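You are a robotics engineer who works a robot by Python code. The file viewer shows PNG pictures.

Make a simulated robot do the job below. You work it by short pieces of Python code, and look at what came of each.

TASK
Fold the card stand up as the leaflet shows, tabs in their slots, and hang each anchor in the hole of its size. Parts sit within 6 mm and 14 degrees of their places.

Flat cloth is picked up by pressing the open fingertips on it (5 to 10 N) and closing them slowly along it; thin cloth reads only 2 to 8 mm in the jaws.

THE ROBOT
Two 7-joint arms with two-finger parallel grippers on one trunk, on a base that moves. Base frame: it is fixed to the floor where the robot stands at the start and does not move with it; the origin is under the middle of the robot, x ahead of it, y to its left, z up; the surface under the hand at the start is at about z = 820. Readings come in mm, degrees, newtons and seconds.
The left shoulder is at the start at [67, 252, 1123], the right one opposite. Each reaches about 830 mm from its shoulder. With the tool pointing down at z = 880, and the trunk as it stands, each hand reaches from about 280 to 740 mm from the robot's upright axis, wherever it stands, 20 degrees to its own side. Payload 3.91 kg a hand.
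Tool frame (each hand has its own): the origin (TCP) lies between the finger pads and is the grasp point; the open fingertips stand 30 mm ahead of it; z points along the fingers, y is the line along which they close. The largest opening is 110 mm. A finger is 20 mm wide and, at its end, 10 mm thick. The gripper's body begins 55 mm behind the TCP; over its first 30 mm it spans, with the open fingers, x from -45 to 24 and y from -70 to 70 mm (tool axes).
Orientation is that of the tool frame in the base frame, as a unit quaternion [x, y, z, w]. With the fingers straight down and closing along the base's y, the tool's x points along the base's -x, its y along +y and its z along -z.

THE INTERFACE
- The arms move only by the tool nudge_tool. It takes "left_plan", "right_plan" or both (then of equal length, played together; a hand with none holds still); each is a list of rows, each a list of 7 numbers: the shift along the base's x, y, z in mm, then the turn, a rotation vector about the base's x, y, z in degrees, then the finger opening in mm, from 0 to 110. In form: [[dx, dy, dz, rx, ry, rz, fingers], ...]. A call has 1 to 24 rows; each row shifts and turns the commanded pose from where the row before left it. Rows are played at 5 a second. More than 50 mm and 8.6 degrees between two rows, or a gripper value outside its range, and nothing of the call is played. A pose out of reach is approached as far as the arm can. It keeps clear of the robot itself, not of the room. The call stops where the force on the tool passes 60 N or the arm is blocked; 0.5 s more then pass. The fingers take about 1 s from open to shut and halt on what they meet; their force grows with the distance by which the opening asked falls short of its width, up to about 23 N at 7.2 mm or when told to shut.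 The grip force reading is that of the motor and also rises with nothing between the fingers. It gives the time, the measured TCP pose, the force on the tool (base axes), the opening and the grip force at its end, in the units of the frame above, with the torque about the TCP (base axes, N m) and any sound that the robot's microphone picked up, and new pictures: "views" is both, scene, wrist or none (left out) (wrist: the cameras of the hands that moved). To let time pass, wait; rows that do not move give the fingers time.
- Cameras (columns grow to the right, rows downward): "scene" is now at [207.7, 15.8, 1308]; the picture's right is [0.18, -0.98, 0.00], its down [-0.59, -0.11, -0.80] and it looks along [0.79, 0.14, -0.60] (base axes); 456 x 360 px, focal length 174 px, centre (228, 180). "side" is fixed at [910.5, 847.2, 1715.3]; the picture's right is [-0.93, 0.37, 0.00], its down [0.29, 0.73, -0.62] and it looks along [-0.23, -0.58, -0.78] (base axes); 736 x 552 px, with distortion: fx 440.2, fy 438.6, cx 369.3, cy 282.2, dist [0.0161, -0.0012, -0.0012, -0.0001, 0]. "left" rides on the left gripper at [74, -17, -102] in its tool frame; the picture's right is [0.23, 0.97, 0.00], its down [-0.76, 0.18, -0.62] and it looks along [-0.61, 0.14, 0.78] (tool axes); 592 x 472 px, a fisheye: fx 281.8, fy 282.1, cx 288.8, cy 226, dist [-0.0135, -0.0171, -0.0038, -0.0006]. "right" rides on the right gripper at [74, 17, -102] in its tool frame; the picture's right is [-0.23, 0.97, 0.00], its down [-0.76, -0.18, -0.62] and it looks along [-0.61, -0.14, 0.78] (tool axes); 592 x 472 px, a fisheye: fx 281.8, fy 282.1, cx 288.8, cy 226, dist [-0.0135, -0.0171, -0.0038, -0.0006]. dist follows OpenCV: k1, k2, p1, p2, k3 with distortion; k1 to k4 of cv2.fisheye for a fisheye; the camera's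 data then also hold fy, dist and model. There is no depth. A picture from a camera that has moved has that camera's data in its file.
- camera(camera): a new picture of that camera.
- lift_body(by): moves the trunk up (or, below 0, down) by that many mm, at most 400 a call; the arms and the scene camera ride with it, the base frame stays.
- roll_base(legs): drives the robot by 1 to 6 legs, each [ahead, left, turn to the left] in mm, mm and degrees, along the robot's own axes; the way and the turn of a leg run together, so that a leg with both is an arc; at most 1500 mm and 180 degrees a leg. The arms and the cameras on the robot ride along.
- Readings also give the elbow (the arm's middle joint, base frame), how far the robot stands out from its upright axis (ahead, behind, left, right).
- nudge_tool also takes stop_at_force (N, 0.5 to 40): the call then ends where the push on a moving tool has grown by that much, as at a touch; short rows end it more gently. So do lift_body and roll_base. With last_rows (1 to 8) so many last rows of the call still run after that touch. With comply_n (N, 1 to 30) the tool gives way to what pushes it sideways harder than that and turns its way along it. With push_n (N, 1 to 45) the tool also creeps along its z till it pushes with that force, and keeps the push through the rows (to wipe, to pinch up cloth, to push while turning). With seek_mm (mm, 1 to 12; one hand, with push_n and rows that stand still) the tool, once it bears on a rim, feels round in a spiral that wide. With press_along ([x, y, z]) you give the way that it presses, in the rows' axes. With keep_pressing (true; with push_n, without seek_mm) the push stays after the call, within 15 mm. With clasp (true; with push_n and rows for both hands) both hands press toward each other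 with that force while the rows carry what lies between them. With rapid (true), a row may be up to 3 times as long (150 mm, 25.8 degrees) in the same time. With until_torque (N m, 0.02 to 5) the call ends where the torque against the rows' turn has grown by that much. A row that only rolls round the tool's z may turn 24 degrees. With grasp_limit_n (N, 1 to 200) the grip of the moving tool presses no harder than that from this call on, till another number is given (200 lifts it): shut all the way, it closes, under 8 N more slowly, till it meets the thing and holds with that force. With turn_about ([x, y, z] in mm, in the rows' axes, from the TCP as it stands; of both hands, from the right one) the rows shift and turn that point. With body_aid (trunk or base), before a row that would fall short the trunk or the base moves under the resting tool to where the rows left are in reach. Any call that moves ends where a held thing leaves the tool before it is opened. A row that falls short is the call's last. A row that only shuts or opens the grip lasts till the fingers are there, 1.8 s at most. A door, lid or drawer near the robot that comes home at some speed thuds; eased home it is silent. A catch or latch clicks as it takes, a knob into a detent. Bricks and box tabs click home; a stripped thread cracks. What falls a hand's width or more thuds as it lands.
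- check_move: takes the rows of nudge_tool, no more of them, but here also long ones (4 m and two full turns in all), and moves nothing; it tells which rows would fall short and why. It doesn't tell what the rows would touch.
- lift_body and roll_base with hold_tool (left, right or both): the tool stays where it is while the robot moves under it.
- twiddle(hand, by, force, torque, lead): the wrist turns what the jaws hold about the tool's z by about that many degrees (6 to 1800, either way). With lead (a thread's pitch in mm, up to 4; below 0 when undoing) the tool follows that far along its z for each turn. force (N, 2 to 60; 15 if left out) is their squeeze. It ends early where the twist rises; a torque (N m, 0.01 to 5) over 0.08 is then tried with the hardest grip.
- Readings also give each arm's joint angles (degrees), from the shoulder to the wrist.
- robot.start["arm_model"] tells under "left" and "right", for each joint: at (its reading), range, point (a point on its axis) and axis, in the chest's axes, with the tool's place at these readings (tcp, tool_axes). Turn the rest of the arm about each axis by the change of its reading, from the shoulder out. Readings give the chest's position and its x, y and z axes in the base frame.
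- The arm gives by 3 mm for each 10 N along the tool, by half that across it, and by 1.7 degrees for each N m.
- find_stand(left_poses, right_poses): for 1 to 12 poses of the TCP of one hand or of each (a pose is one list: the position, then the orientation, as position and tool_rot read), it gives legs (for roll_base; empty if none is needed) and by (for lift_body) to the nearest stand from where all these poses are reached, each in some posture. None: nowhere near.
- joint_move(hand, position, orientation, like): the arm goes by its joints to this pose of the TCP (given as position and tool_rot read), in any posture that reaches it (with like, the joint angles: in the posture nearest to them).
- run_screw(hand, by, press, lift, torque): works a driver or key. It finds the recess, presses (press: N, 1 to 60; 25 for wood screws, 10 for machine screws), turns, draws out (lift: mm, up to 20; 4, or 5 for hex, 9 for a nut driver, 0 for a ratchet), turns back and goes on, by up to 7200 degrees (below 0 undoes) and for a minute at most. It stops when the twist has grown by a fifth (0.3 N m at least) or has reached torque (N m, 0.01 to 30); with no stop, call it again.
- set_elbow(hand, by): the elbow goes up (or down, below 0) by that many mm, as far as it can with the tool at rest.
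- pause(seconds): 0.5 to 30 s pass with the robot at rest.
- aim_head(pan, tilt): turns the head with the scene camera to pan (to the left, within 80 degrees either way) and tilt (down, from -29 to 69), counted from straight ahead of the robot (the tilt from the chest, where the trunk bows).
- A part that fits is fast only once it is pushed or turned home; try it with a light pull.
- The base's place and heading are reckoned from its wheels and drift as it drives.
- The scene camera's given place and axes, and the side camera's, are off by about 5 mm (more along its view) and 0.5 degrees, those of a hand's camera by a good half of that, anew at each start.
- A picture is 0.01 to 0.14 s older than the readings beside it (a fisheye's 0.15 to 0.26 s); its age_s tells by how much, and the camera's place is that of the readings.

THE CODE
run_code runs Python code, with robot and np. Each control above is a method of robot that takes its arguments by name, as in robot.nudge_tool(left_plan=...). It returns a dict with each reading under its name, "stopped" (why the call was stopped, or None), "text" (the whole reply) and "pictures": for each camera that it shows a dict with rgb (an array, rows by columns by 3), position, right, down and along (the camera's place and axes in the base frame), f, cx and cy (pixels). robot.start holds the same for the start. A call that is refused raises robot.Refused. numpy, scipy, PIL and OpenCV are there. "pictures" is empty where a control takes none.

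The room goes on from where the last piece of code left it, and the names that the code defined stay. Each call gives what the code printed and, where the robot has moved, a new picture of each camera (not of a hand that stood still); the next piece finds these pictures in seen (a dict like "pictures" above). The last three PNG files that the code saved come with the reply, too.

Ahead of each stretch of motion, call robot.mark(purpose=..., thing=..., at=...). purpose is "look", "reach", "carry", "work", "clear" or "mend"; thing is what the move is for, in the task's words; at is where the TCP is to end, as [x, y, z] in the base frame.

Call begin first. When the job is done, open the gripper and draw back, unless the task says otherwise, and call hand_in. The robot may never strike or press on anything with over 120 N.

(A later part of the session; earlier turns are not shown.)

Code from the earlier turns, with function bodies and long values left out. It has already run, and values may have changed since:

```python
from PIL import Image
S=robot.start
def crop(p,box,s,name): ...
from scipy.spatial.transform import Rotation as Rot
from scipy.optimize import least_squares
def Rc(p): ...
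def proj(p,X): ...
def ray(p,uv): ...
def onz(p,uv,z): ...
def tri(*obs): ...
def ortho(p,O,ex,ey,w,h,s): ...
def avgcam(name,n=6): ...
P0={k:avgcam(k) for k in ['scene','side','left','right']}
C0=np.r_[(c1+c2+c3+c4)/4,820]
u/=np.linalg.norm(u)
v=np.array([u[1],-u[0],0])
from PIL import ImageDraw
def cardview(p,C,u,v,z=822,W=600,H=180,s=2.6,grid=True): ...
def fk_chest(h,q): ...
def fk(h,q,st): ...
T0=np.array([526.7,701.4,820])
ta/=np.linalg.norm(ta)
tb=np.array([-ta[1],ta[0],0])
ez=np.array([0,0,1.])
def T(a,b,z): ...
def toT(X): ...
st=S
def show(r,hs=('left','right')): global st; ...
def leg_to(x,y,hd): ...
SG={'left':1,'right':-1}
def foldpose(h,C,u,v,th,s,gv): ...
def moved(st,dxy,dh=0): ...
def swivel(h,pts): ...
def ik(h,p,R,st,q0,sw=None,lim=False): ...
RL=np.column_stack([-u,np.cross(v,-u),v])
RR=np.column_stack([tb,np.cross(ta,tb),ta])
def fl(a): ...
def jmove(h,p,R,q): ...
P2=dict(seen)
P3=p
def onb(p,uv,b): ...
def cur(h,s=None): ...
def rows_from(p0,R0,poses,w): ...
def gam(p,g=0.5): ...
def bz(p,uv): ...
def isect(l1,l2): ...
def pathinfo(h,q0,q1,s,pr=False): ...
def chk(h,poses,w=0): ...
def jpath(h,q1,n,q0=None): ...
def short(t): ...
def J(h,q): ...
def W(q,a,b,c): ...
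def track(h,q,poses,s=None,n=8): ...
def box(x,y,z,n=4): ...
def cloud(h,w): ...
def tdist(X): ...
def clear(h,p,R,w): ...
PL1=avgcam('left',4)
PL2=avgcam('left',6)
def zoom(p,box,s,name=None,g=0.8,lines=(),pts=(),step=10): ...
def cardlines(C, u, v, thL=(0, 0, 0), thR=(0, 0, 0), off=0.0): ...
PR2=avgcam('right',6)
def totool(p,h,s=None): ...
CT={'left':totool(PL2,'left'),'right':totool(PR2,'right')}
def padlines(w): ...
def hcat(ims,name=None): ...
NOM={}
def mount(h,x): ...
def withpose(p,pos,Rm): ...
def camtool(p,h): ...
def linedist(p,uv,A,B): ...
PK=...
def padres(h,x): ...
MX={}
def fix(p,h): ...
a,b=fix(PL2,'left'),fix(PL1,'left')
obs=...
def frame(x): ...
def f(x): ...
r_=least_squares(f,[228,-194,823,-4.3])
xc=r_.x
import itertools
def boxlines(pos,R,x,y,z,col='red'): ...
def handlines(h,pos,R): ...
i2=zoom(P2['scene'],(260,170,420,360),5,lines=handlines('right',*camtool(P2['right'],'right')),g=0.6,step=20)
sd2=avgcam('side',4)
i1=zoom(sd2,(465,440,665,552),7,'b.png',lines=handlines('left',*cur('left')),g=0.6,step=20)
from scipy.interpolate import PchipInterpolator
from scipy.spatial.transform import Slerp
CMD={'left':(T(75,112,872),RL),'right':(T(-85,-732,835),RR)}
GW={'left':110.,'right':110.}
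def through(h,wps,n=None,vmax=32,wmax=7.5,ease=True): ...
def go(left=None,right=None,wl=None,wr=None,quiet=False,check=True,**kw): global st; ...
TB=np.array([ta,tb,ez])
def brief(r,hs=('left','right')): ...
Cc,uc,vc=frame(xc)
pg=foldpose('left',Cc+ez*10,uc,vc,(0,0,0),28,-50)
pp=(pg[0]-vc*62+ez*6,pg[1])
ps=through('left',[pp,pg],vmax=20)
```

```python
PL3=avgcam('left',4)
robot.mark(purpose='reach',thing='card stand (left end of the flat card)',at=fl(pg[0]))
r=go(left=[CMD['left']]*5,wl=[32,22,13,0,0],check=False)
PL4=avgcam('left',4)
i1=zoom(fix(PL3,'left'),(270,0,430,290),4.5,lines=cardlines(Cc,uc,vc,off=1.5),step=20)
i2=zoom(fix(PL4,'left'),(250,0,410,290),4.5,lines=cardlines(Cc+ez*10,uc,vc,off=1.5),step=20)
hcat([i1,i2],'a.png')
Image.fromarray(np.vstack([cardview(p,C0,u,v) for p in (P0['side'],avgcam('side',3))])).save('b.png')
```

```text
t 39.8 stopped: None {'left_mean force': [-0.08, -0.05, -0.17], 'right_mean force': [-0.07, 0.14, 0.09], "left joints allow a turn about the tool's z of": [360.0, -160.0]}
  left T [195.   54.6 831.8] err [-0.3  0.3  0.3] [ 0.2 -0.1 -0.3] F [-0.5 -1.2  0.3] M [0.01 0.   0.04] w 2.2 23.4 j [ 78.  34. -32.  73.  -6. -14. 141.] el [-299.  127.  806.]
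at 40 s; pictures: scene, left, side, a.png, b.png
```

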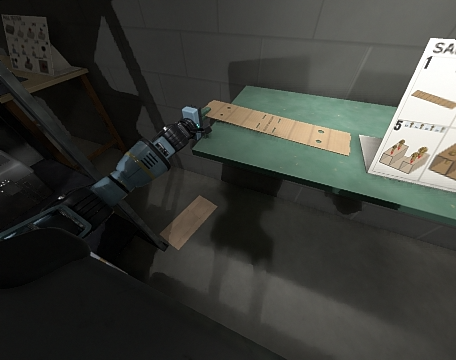

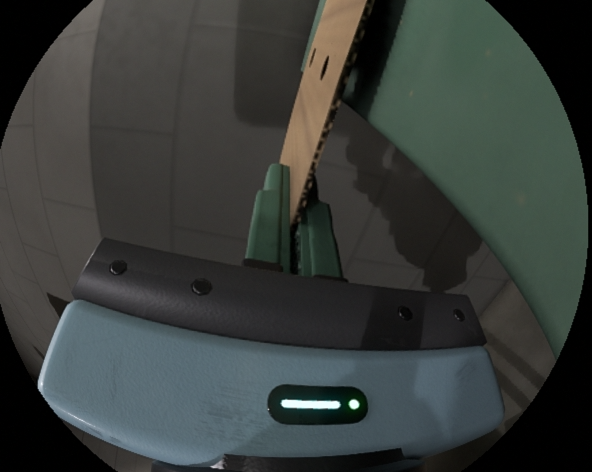

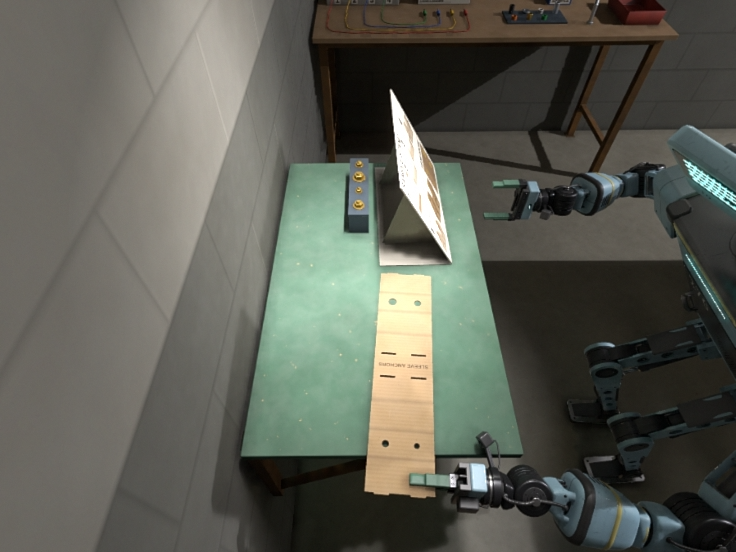

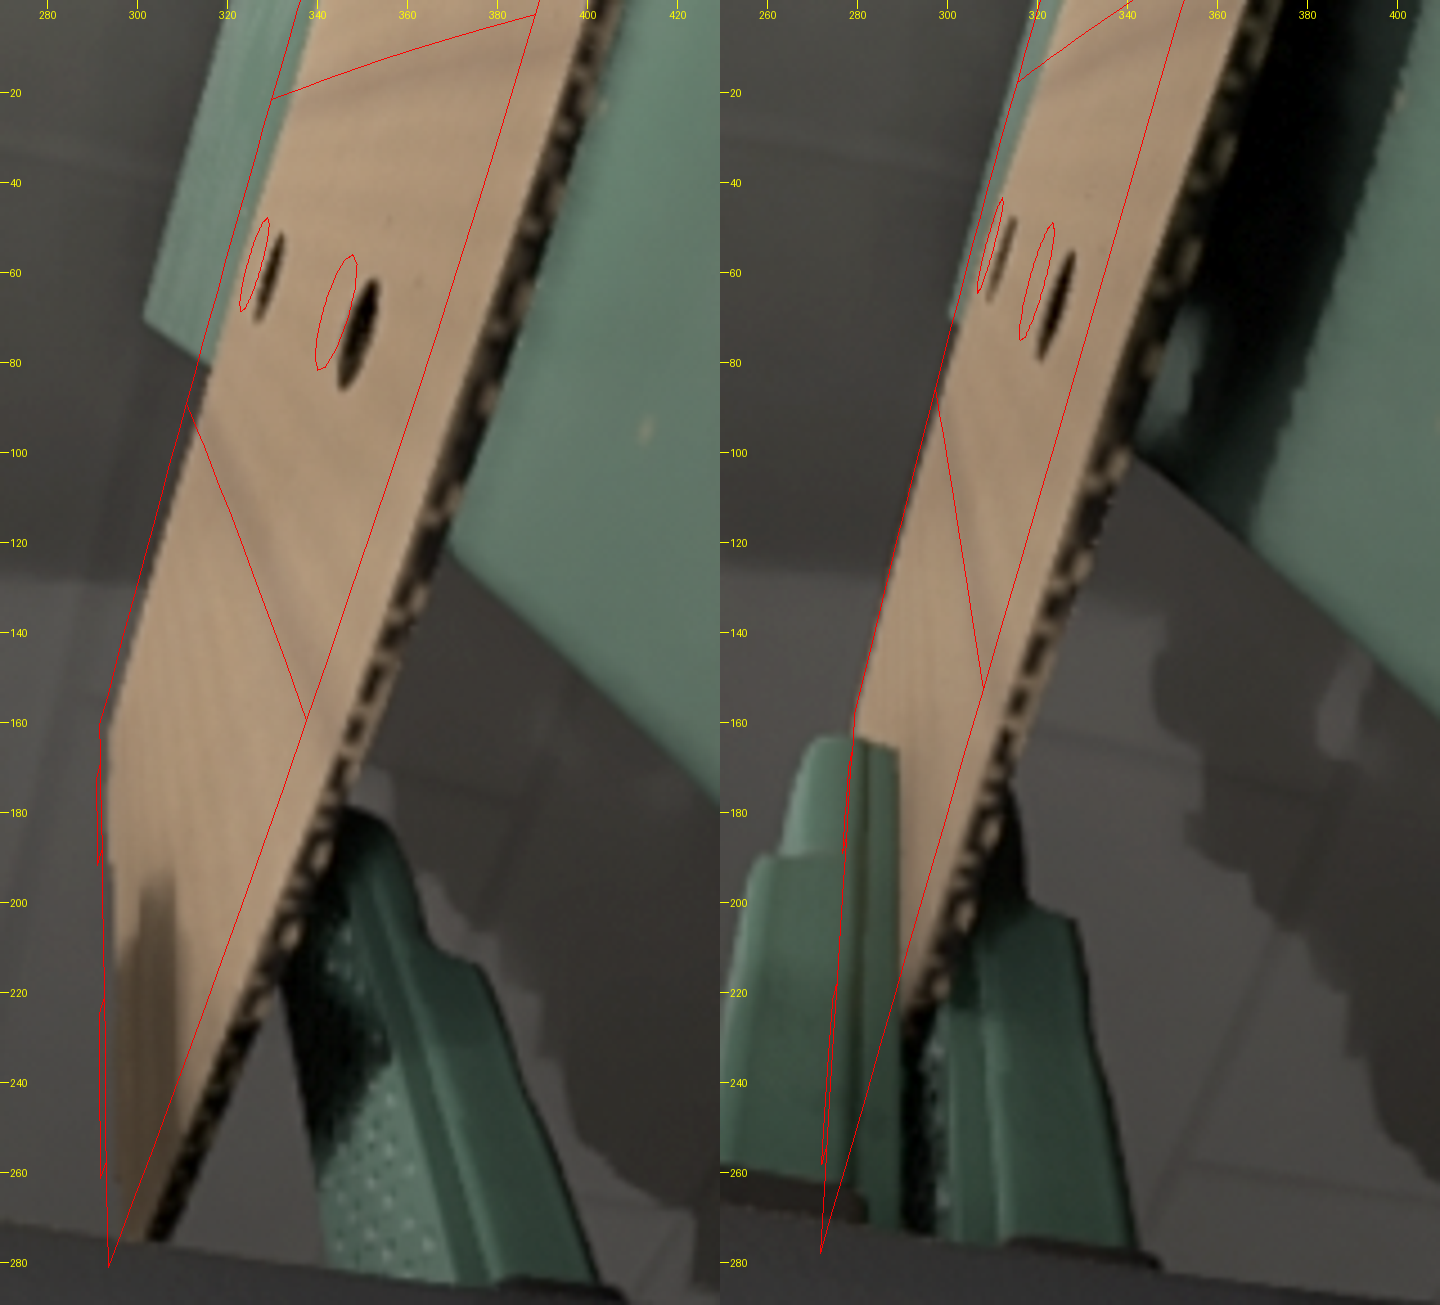

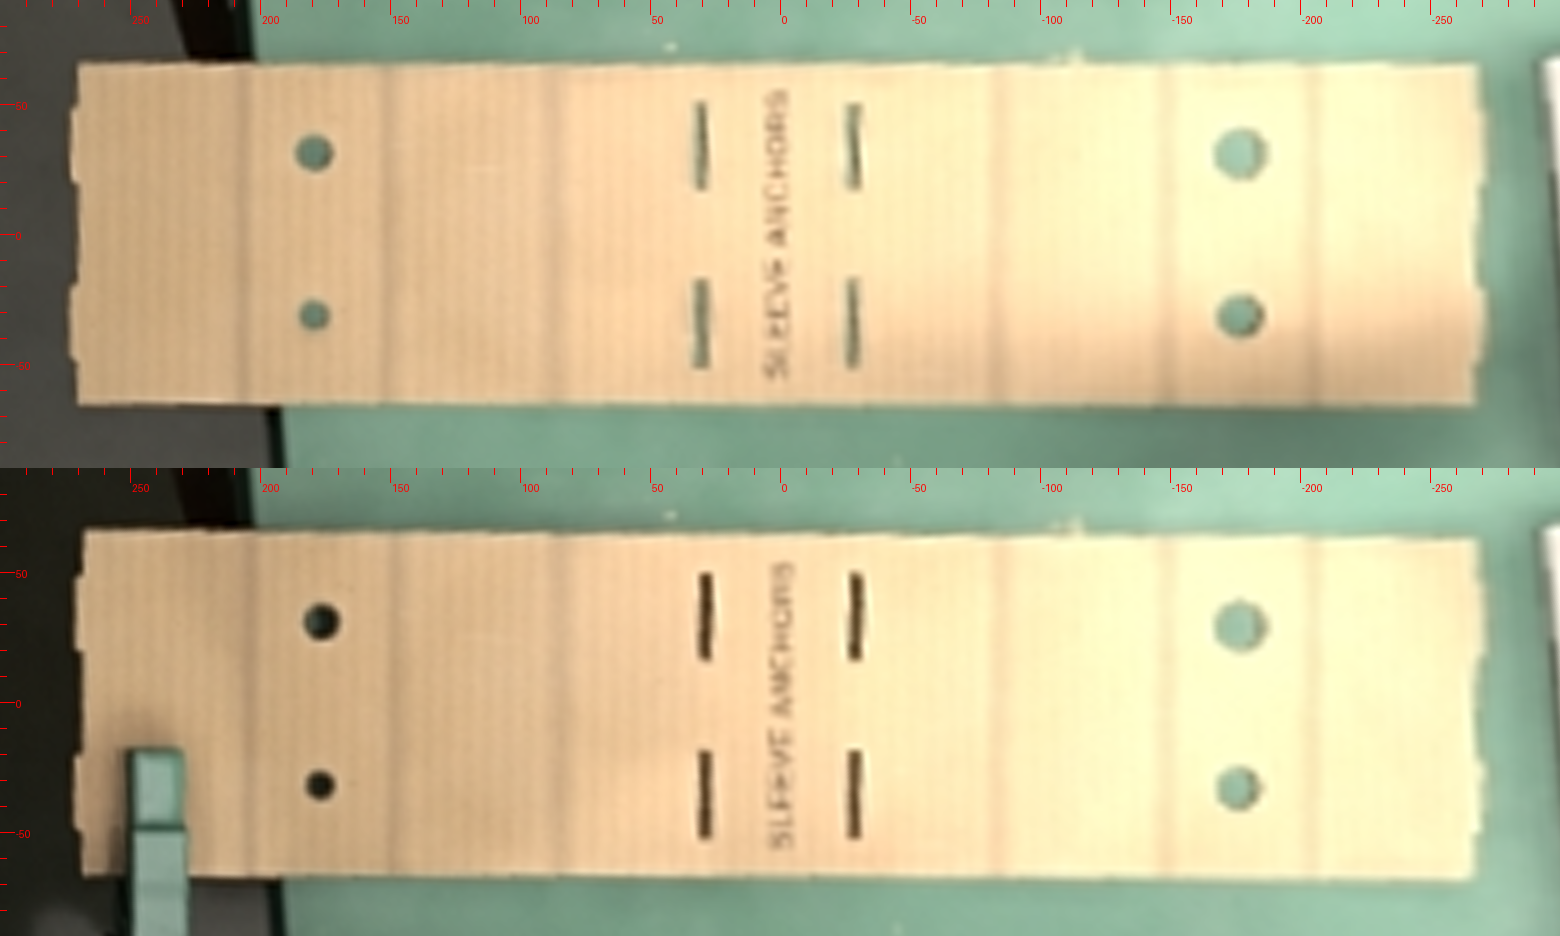

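```python
Cf=T(24,-192,821.5)
pl=foldpose('left',Cf+ez*0.5,tb,ta,(0,0,0),28,-49)
mid=(T(70,51,831.5),Slerp([0,1],Rot.from_matrix([pg[1],pl[1]]))(0.6).as_matrix())
n=14
psL=through('left',[mid,pl],n=n)
pr=foldpose('right',Cf,tb,ta,(0,0,0),33,-112)
psR=through('right',[pr],n=n)
print([min(clear('left',*p,3).values()) for p in psL],[min(clear('right',*p,110).values()) for p in psR])
robot.mark(purpose='carry',thing='card stand (flat card to the table edge)',at=fl(pl[0]))
r=go(left=psL,right=psR,wr=np.maximum(110-8*np.arange(1,n+1),36))
```

```text
[8, 8, 6, 8, 8, 8, 10, 25, 25, 33, 39, 39, 39, 38] [52, 52, 53, 53, 54, 55, 55, 56, 57, 57, 58, 59, 59, 59]
t 43.2 stopped: None {"left joints allow a turn about the tool's z of": [360.0, -120.0], "right joints allow a turn about the tool's z of": [60.0, -360.0]}
  left T [-24.9  48.2 821.5] err [ 0.1 -0.3 -0.5] [ 0.1 -0.3  0. ] F [-0.3 -0.4  0.5] M [-0.01 -0.    0.03] w 2.2 22.5 j [ 33.  43.  -8. 124. -18. -34. 148.] el [-486.  178.  751.]
  right T [ -88.  -427.9  822.9] err [-0.  -0.4  1.4] [-0.1 -0.  -0.1] F [-0.9 -0.  -0.9] M [-0.03  0.01  0.01] w 34.8 0.1 j [ 36.  12. -35. 132. -46. -53. 134.] el [-478. -601.  669.]
at 43 s; pictures: scene, right, left, side
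```

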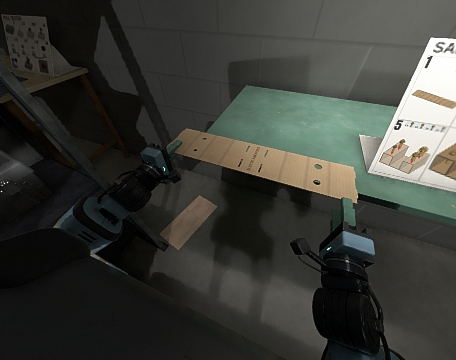

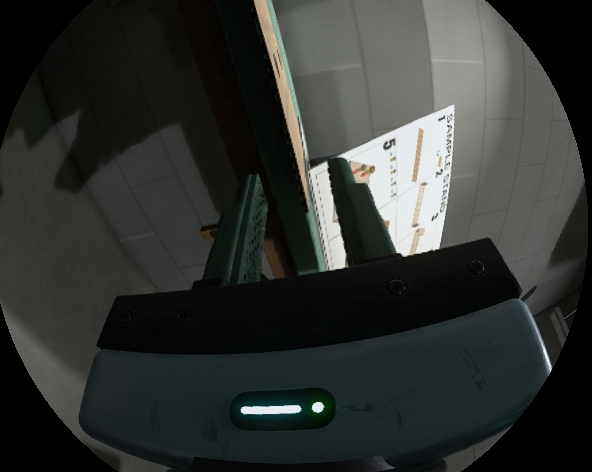

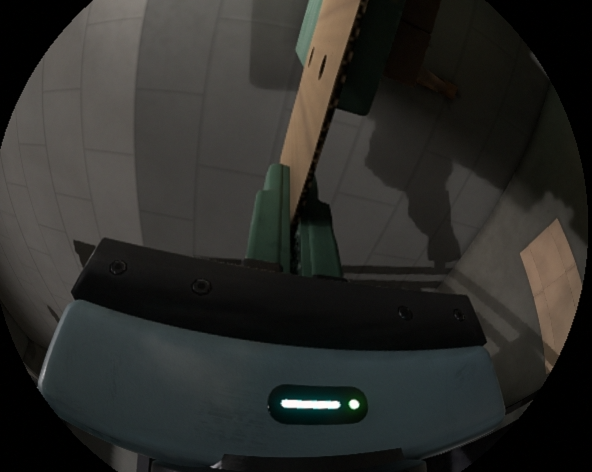

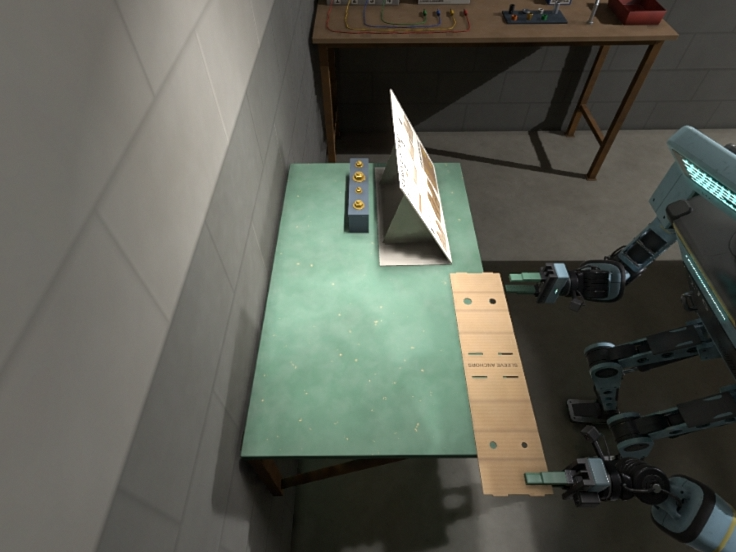

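```python
sd3=avgcam('side',6); PR3=avgcam('right',4); PL5=avgcam('left',4); sc3=avgcam('scene',6)
Image.fromarray(np.vstack([cardview(p,Cf-ta*20,tb,ta,z=823,H=240) for p in (sd3,sc3)])).save('a.png')
tabl=[([T(560,5,820),T(-4,4,820),T(-4,-939,820)],'blue')]
i1=zoom(fix(PR3,'right'),(200,0,360,290),4.5,lines=cardlines(Cf,tb,ta,off=1.5)+tabl,step=20,g=0.5)
i2=zoom(fix(PL5,'left'),(250,0,410,290),4.5,lines=cardlines(Cf,tb,ta,off=1.5)+tabl,step=20,g=0.6)
hcat([i1,i2],'b.png')
# crease profile
import matplotlib; matplotlib.use('Agg'); import matplotlib.pyplot as plt
fig,ax=plt.subplots(3,1,figsize=(16,9))
for a_,(p,C,uu,vv) in zip(ax,[(sd3,Cf,tb,ta),(P0['side'],C0,u,v),(fix(P0['left'],'left'),C0,u,v)]):
    im=cardview(p,C,uu,vv,z=823,W=600,H=24,s=4,grid=False).astype(float)[...,2].mean(0); xs=300-np.arange(len(im))/4
    a_.plot(xs,im); a_.set_xticks(np.arange(-280,281,20)); a_.grid()
    from scipy.ndimage import gaussian_filter1d as gf
    d=gf(im,6)-gf(im,24); g_=np.abs(gf(cardview(p,C,uu,vv,z=823,W=600,H=24,s=4,grid=False).astype(float)[...,0].mean(0),3,order=1))
    print([float(xs[np.abs(xs-c)<7][np.argmin(d[np.abs(xs-c)<7])]) for c in (205.5,149.5,85,-85,-149.5,-205.5)],[float(xs[np.abs(xs-c)<9][np.argmax(g_[np.abs(xs-c)<9])]) for c in (268.5,-268.5)])
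plt.tight_layout(); plt.savefig('c.png',dpi=80)
```

```text
Traceback (most recent call last):
  File "code29", line 9, in <module>
    import matplotlib; matplotlib.use('Agg'); import matplotlib.pyplot as plt
    ^^^^^^^^^^^^^^^^^
ModuleNotFoundError: No module named 'matplotlib'
at 43 s; pictures: a.png, b.png
```

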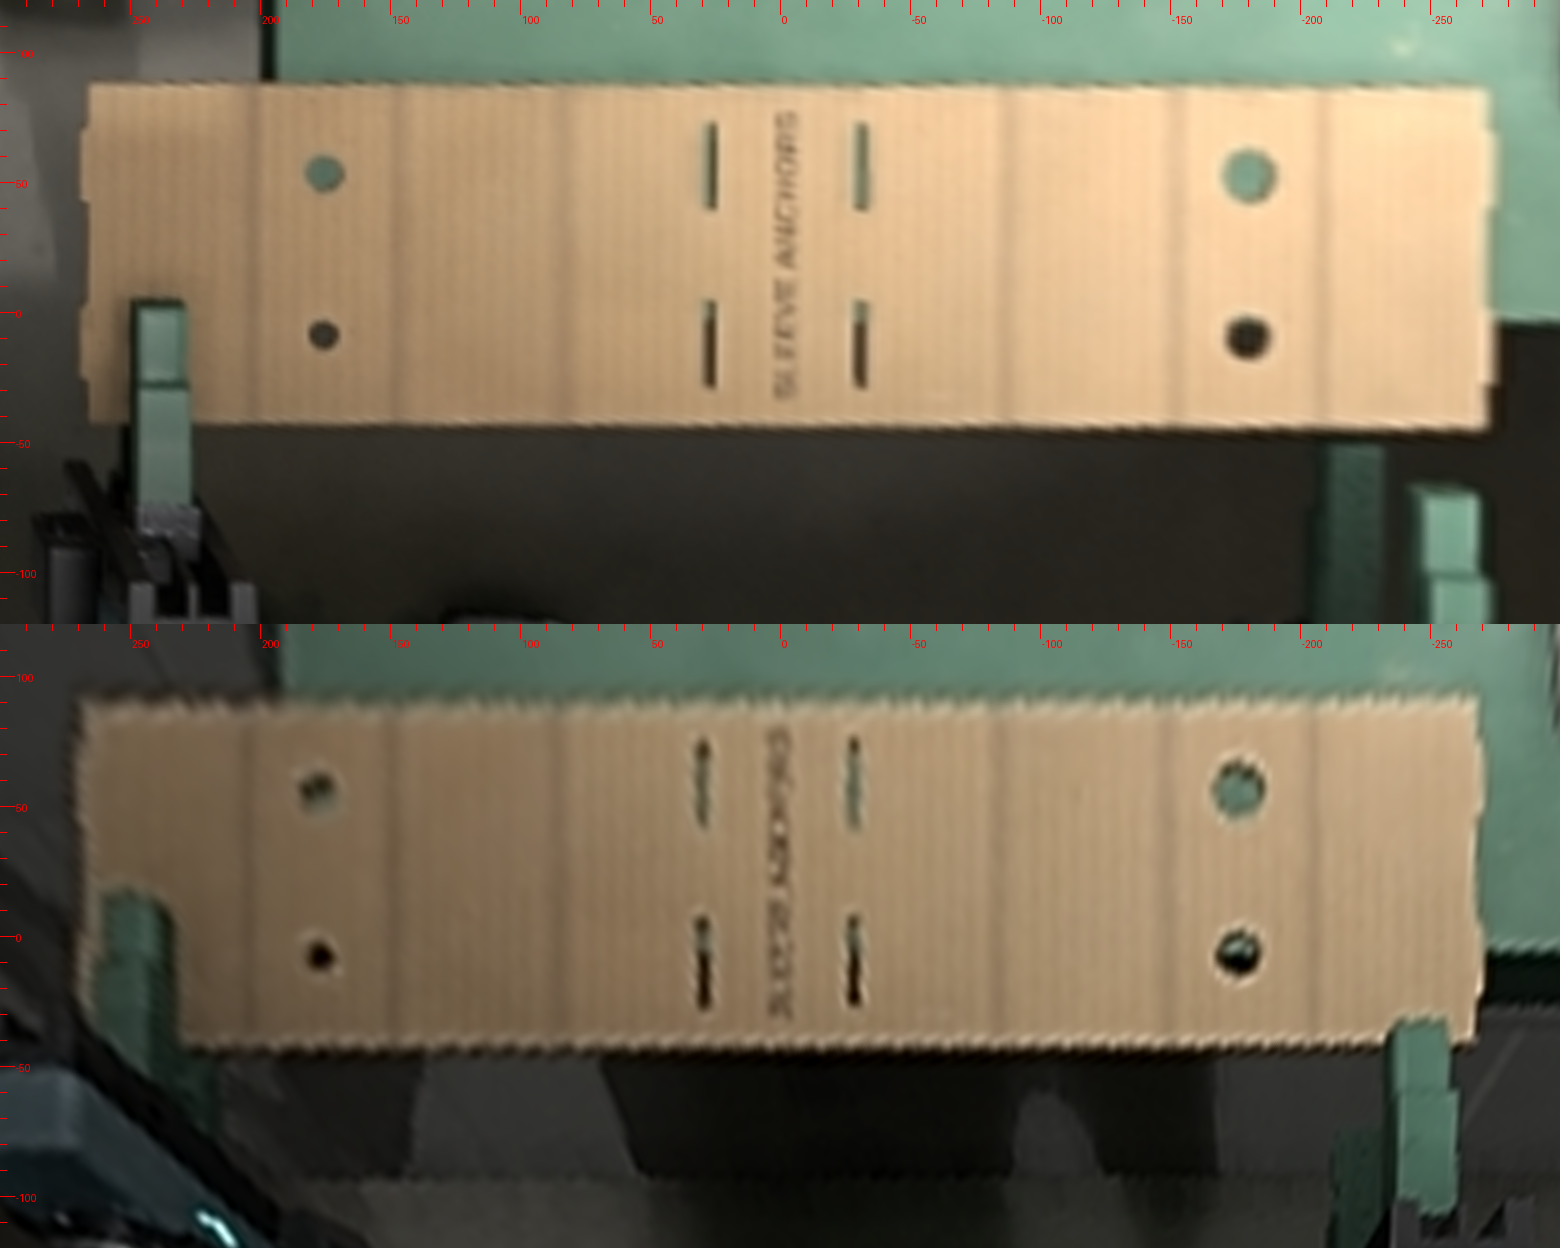

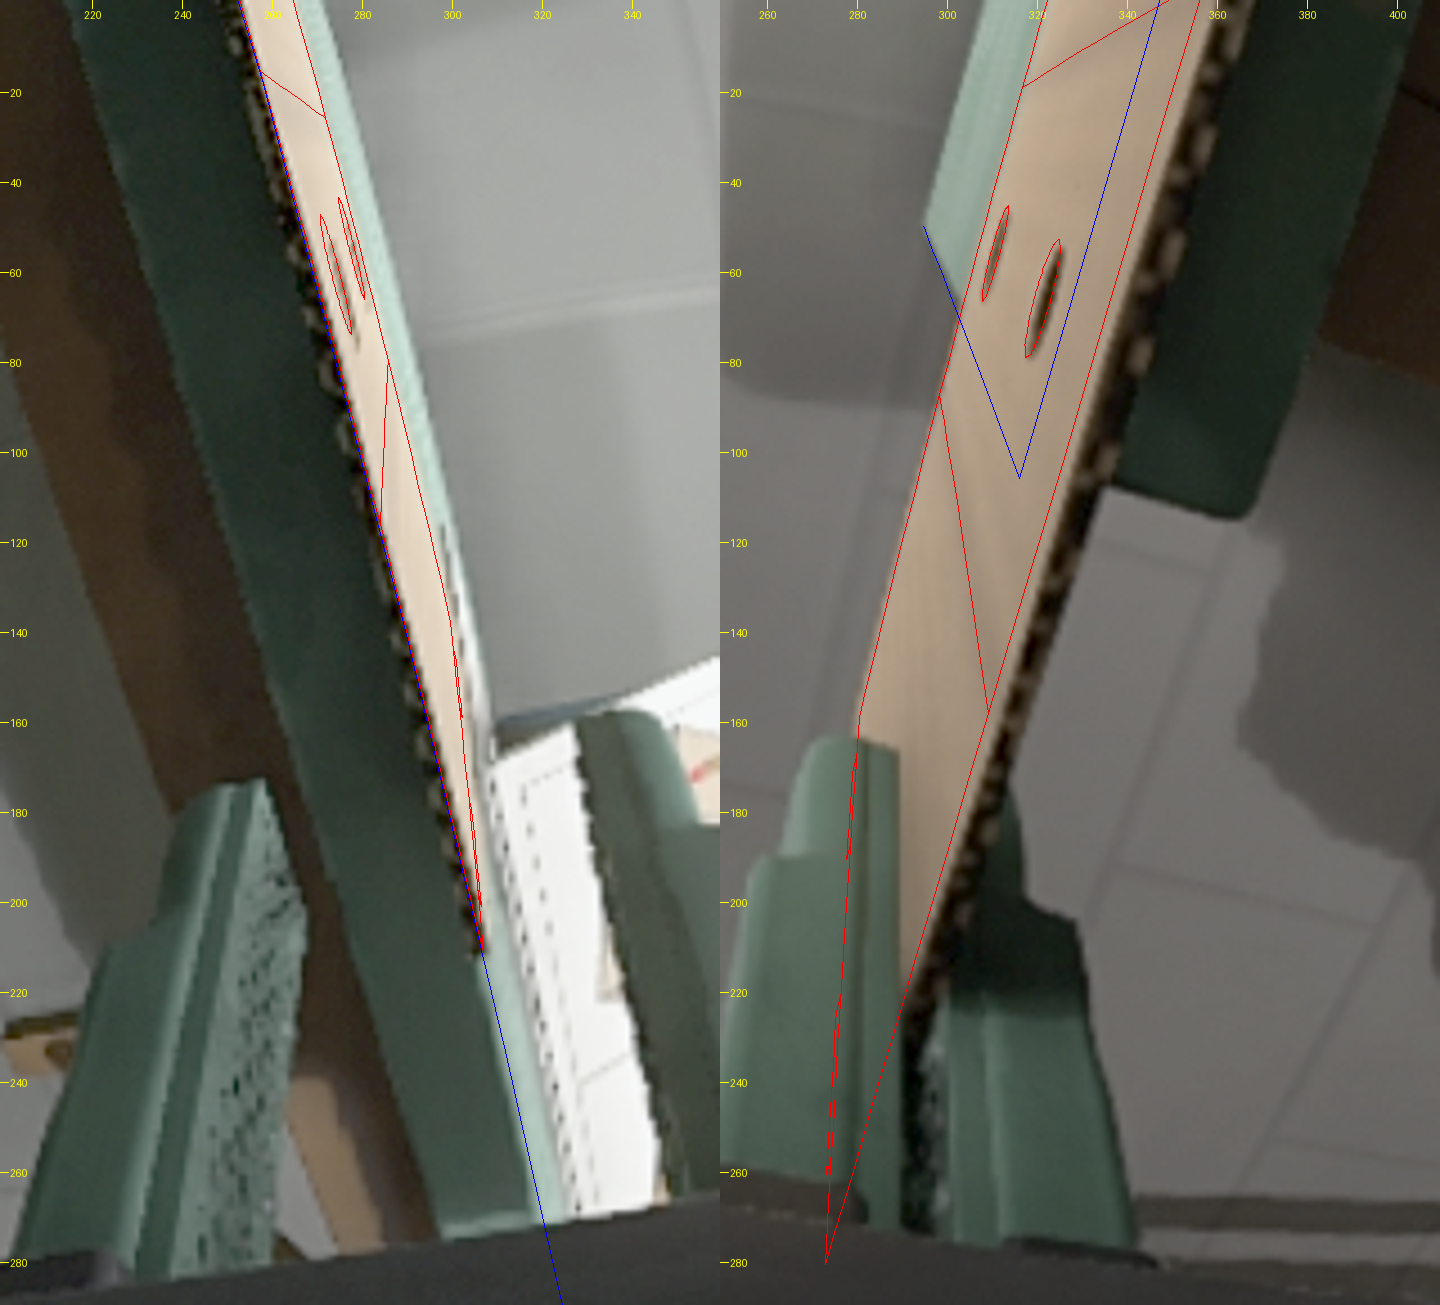

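```python
from scipy.ndimage import gaussian_filter1d as gf
for (p,C,uu,vv) in [(sd3,Cf,tb,ta),(P0['side'],C0,u,v),(fix(P0['left'],'left'),C0,u,v),(sc3,Cf,tb,ta)]:
    cv=cardview(p,C+vv*3,uu,vv,z=823,W=600,H=20,s=4,grid=False).astype(float).mean(0); im=cv[:,2]; xs=300-np.arange(len(im))/4
    d=gf(im,6)-gf(im,24); g_=np.abs(gf(cv[:,0],3,order=1))
    print([float(xs[np.abs(xs-c)<7][np.argmin(d[np.abs(xs-c)<7])]) for c in (205.5,149.5,85,-85,-149.5,-205.5)],[float(xs[np.abs(xs-c)<9][np.argmax(g_[np.abs(xs-c)<9])]) for c in (268.5,-268.5)])
pr=(T(-38.5,-428,821.7),RR)
robot.mark(purpose='reach',thing='card stand (right end of the flat card)',at=fl(pr[0]))
ps=through('right',[pr],n=5)
r=go(right=ps+[ps[-1]]*2,wr=[33,28,24,20,16,0,0]); brief(r)
r=robot.pause(seconds=1); print(r['text'])
```

```text
[203.0, 147.25, 82.5, -87.0, -152.25, -208.25] [266.0, -271.5]
[207.25, 151.25, 87.0, -83.25, -148.0, -203.75] [270.0, -267.0]
[210.25, 142.75, 83.75, -84.25, -148.75, -204.25] [275.25, -265.5]
[204.75, 148.75, 85.25, -84.0, -148.75, -205.25] [267.5, -267.0]
t 45.2 stopped: None {'left_mean force': [0.02, -0.22, 0.23], 'right_mean force': [0.17, -0.03, -0.37], "right joints allow a turn about the tool's z of": [60.0, -360.0]}
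  right T [ -38.1 -427.5  822.7] err [0.4 0.5 1. ] [-0.  -0.2 -0.2] F [-0.2  0.2  0.2] M [-0.02  0.03  0.01] w 2.5 22.6 j [ 43.  11. -33. 124. -42. -51. 134.] el [-438. -594.  675.]
t 45.2 stopped: None {'left_mean force': [0.02, -0.22, 0.23], 'right_mean force': [0.17, -0.03, -0.37], "right joints allow a turn about the tool's z of": [60.0, -360.0]}
  left T [-24.7  48.3 821.5] err [ 0.3 -0.2 -0.5] [ 0.1 -0.3  0. ] F [-0.2  0.2 -0.2] M [ 0.03 -0.01 -0.01] w 2.2 23.1 j [ 33.  43.  -8. 124. -18. -34. 148.] el [-487.  174.  751.]
  right T [ -38.1 -427.5  822.7] err [0.4 0.5 1. ] [-0.  -0.2 -0.2] F [-0.2  0.2  0.2] M [-0.02  0.03  0.01] w 2.5 22.6 j [ 43.  11. -33. 124. -42. -51. 134.] el [-438. -594.  675.]
clock: 46.2
left_position: [521.0, 755.3, 821.5]
left_tool_rot: [0.399, -0.582, 0.584, -0.402]
left_contact_force: [1.1, -1.0, -0.1]
left_mean force: [0.06, -0.08, 0.14]
left_moment: [-0.02, 0.01, 0.09]
left_grip_width: 2.2
left_grasp_force: 22.9
left_joint angles: [33.4, 43.1, -8.1, 124.1, -18.1, -33.4, 147.8]
left_elbow: [134.4, 1039.0, 750.6]
right_position: [337.5, 316.1, 822.6]
right_tool_rot: [0.583, 0.399, 0.4, 0.585]
right_contact_force: [0.1, 0.1, 0.6]
right_mean force: [-0.12, 0.09, -0.11]
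right_moment: [-0.01, 0.01, -0.03]
right_grip_width: 2.5
right_grasp_force: 23.5
right_joint angles: [43.1, 10.7, -32.6, 124.5, -42.0, -51.1, 134.3]
right_elbow: [-95.1, 304.6, 675.3]
trunk travel left (down, up): [-257.0, 257.0]
robot x, y, heading: [-136.1, 635.7, -21.1]
stands out: [599.0, 321.0, 556.0, 368.0]
chest position: [-67.8, 608.5, 1009.8]
chest axes: [[0.7569, -0.2901, -0.5856], [0.3579, 0.9337, 0.0], [0.5468, -0.2096, 0.8106]]
head pan, tilt: [22.0, 48.0]
at 46 s; pictures: scene, right, side
```

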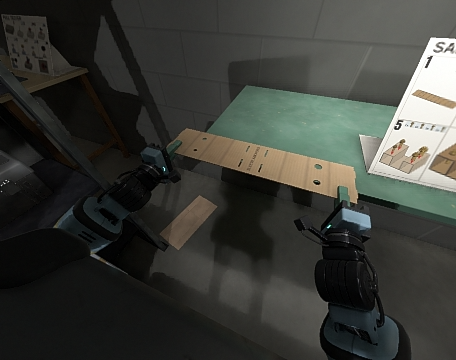

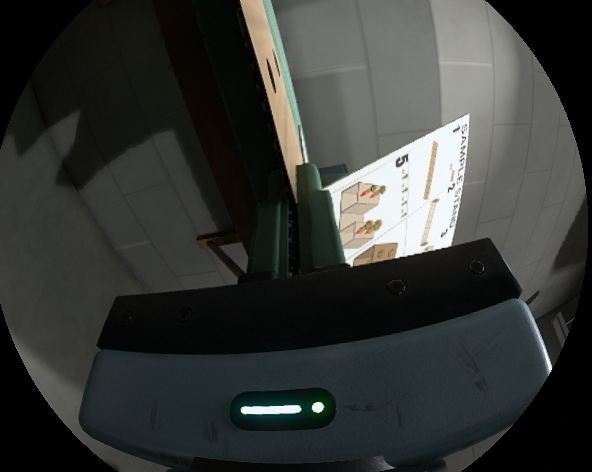

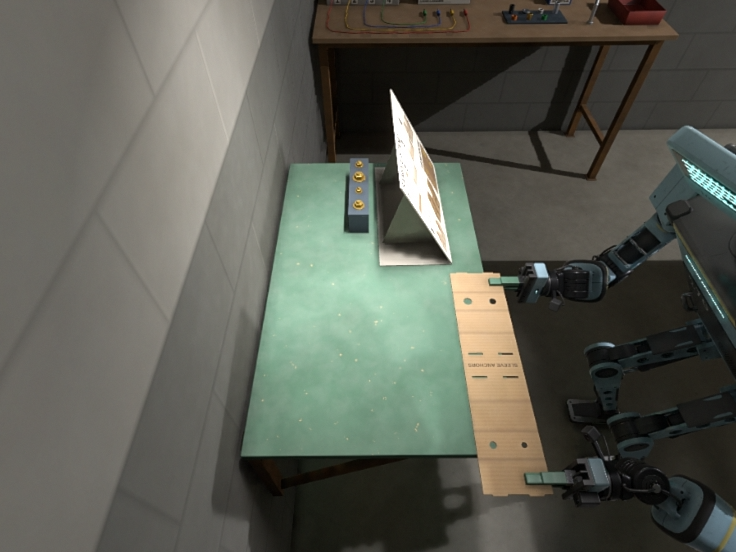

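```python
L0,L1,L2,L3=84.9,64.7,56.,63.1
Cf=T(22.5,-193.1,821.8)
SS={'left':27.1,'right':33.8}; GV={'left':-47.5,'right':-61.}
def FP(h,th,C=None): return foldpose(h,Cf if C is None else C,tb,ta,th,SS[h],GV[h])
for h in SS: print(h,TB@(FP(h,(0,0,0))[0]-CMD[h][0]))
print([k for k in robot.camera(camera='side')])
n=15; w_=np.ones(n); w_[0]=.5; w_[-1]=.4; tt=np.cumsum(w_)/w_.sum()
th=[(0,14*np.sqrt(t),100*t) for t in tt]
psL=[FP('left',t) for t in th]; psR=[FP('right',t) for t in th]
print(np.diff([0]+[sum(t) for t in th]))
print([min(clear('left',*p,3).values()) for p in psL],[min(clear('right',*p,3).values()) for p in psR])
```

```text
left [-0.   0.  -0.2]
right [-0.  -0.   0.1]
['stopped', 'text', 'taken', 'pictures']
[6.25 9.14 8.53 8.28 8.13 8.03 7.96 7.9  7.86 7.82 7.79 7.76 7.74 7.72 3.08]
[39, 40, 40, 41, 41, 42, 42, 42, 41, 41, 40, 39, 37, 35, 34] [3, 3, 4, 8, 12, 16, 20, 23, 27, 30, 32, 32, 30, 28, 28]
at 46 s; pictures: none, as the robot has not moved
```

```python
n=16; w_=np.ones(n); w_[0]=.5; w_[-1]=.4; tt=np.cumsum(w_)/w_.sum()
th=[(0,14*t**0.7,100*t) for t in tt]
psL=[FP('left',t) for t in th]; psR=[FP('right',t) for t in th]
robot.mark(purpose='work',thing='card stand (fold up the end panels, step 2)',at=fl(psL[-1][0]))
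r=go(left=psL,right=psR)
def views(thL,thR,C=None,name='a.png',hs=('left','right'),box=(60,0,540,310),s=2.6,u_=None,v_=None):
    global LP
    LP={h:avgcam(h,4) for h in hs}
    ims=[zoom(fix(LP[h],h),box,s,lines=cardlines(Cf if C is None else C,tb if u_ is None else u_,ta if v_ is None else v_,thL,thR)+tabl,step=20,g=0.55) for h in hs]
    Image.fromarray(np.vstack([np.array(i) for i in ims])).save(name)
views(th[-1],th[-1])
```

```text
t 49.9 stopped: None {"left joints allow a turn about the tool's z of": [260.0, -220.0], "right joints allow a turn about the tool's z of": [160.0, -300.0]}
  left T [-24.2  -4.7 868.9] err [ 0.8 -0.9  0.7] [-0.1 -0.  -0.1] F [0.2 0.1 1.1] M [-0.05 -0.06 -0.03] w 2.2 22.9 j [ 64.  63. -47. 131. -24. -56.  61.] el [-406.  235.  859.]
  right T [ -39.5 -384.9  861.8] err [-1.   0.2 -0.3] [ 0.1 -0.1 -0.1] F [-0.4 -0.7  0.5] M [ 0.05 -0.09  0.02] w 2.5 22.7 j [ 74.  25. -64. 125. -37. -81.  43.] el [-302. -669.  759.]
at 50 s; pictures: scene, right, left, side, a.png
```

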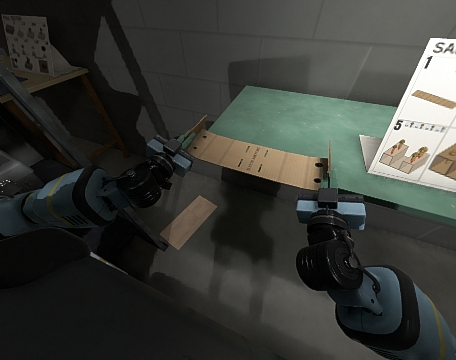

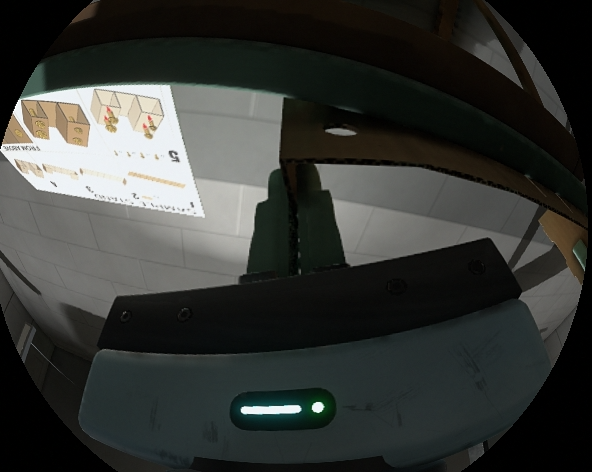

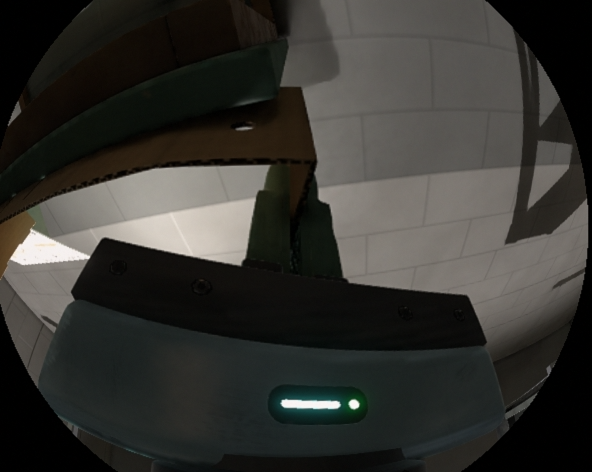

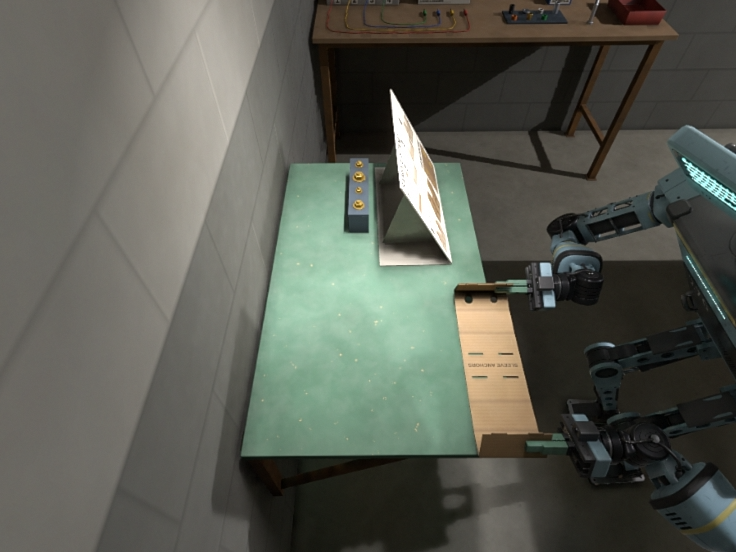

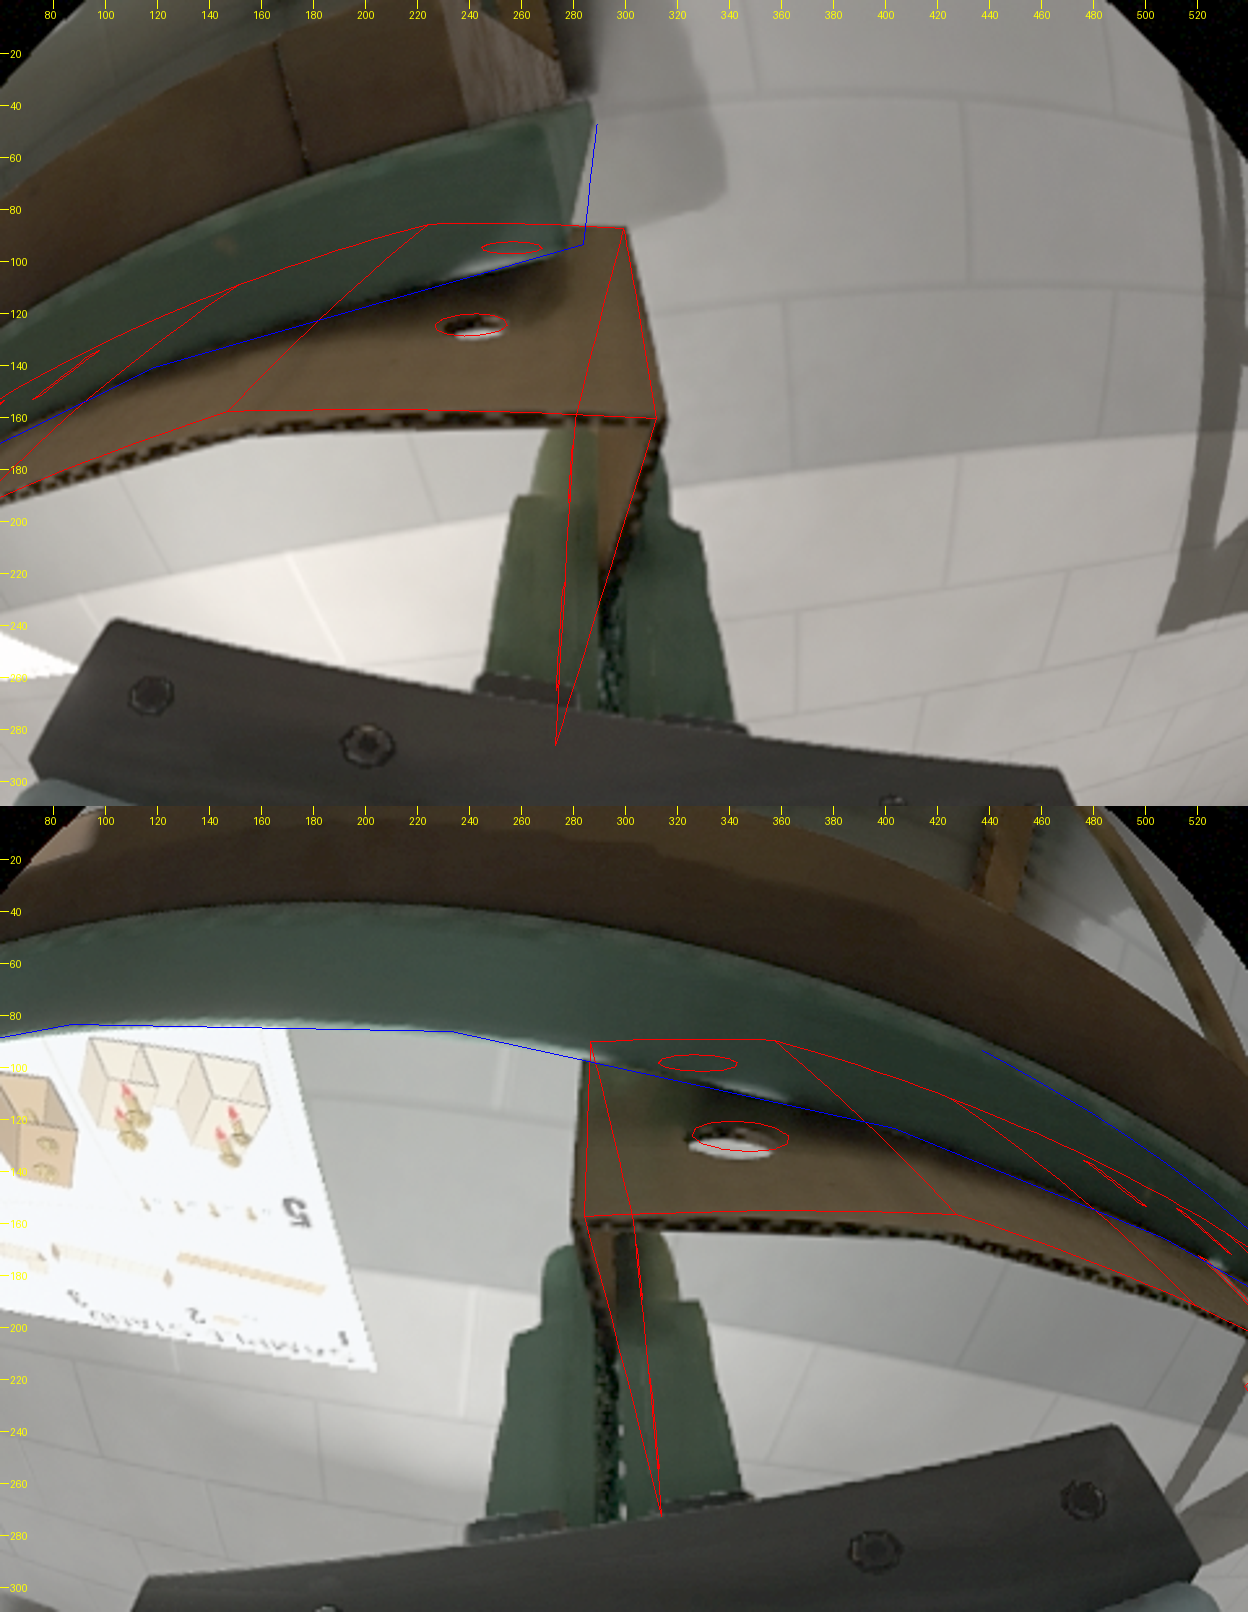

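```python
def prof(n): 
    w_=np.ones(n); w_[0]=.5; w_[-1]=.4; return np.cumsum(w_)/w_.sum()
tt=prof(13); t0=np.array([0,14,100.]); t1=np.array([0,88,110.])
Cf0=Cf.copy(); Cf1=T(67.5,-193.1,821.0)
psL=[FP('left',t0+(t1-t0)*t,Cf0+(Cf1-Cf0)*t) for t in tt]; psR=[FP('right',t0+(t1-t0)*t,Cf0+(Cf1-Cf0)*t) for t in tt]
print([min(clear('left',*p,3).values()) for p in psL],[min(clear('right',*p,3).values()) for p in psR])
robot.mark(purpose='work',thing='card stand (fold up the hole panels, step 3)',at=fl(psL[-1][0]))
r=go(left=psL,right=psR); Cf=Cf1
def front(p,C,thL,thR,a=-65.5,U=(200,-200),Z=(110,-20),s=4,g=0.55):
    O=C+ta*a+tb*U[0]+ez*Z[0]; q=dict(p); q['rgb']=gam(p,g)
    im=Image.fromarray(ortho(q,O,-tb,-ez,U[0]-U[1],Z[0]-Z[1],s)); d=ImageDraw.Draw(im)
    f=lambda uu,zz:((U[0]-uu)*s,(Z[0]-zz)*s)
    for x in range(U[1]//10*10,U[0],10):
        X=f(x,0)[0]; d.line([X,0,X,6],fill='yellow')
        if x%20==0: d.text((X-8,8),str(x),fill='yellow')
    for z in range(Z[1]//10*10,Z[0],10):
        Y=f(0,z)[1]; d.line([0,Y,6,Y],fill='yellow'); d.text((8,Y-5),str(z),fill='yellow')
    for sg,t in ((1,thL),(-1,thR)):
        P=np.array([0.,0]); an=0
        for i,L in enumerate((L0,L1,L2,L3)):
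            if i: an+=np.radians(t[i-1])
            Q=P+L*np.array([sg*np.cos(an),np.sin(an)]); d.line([f(*P),f(*Q)],fill='red'); P=Q
        d.line([f(sg*29,-3),f(sg*29,3)],fill='cyan')
    return im
def vcat(ims,name=None):
    o=Image.new('RGB',(max(i.width for i in ims),sum(i.height for i in ims))); y=0
    for i in ims: o.paste(i,(0,y)); y+=i.height
    if name: o.save(name)
    return o
def fixc(p,h,wc=0.6):
    # hand camera pose from the mean of commanded and read poses
    p1,R1=camtool(p,h); p2,R2=cur(h); p3,R3=CMD[h]; w=[(1-wc)/2,(1-wc)/2,wc]
    pos=w[0]*p1+w[1]*p2+w[2]*p3; R=Rot.from_matrix([R1,R2,R3]).mean(w).as_matrix(); m,Rm=mount(h,MX[h]); return withpose(p,pos+R@m,Rm@R.T)
LP={h:fixc(avgcam(h,4),h) for h in SS}
vcat([front(LP[h],Cf,t1,t1) for h in SS],'a.png');
```

```text
[35, 38, 40, 41, 42, 43, 43, 43, 42, 38, 34, 31, 29] [29, 32, 35, 37, 39, 40, 41, 41, 41, 41, 37, 34, 32]
t 53.0 stopped: None {"left joints allow a turn about the tool's z of": [200.0, -270.0], "right joints allow a turn about the tool's z of": [220.0, -210.0]}
  left T [ 19.4 -74.  866. ] err [-0.6  1.8  0.2] [ 0.1 -0.  -0.3] F [-1.6  0.7  2.5] M [0.01 0.03 0.05] w 2.2 23.1 j [ 90.  52. -73. 122. -24. -67. -19.] el [-317.  199.  872.]
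  right T [   5.9 -316.4  867.9] err [-0.6  0.4 -0. ] [-0.2  0.1  0.1] F [-1.8 -0.6  2.8] M [-0.   -0.04 -0.02] w 2.5 22.9 j [100.  18. -86. 110. -24. -90. -22.] el [-210. -623.  857.]
at 53 s; pictures: scene, right, left, side, a.png
```

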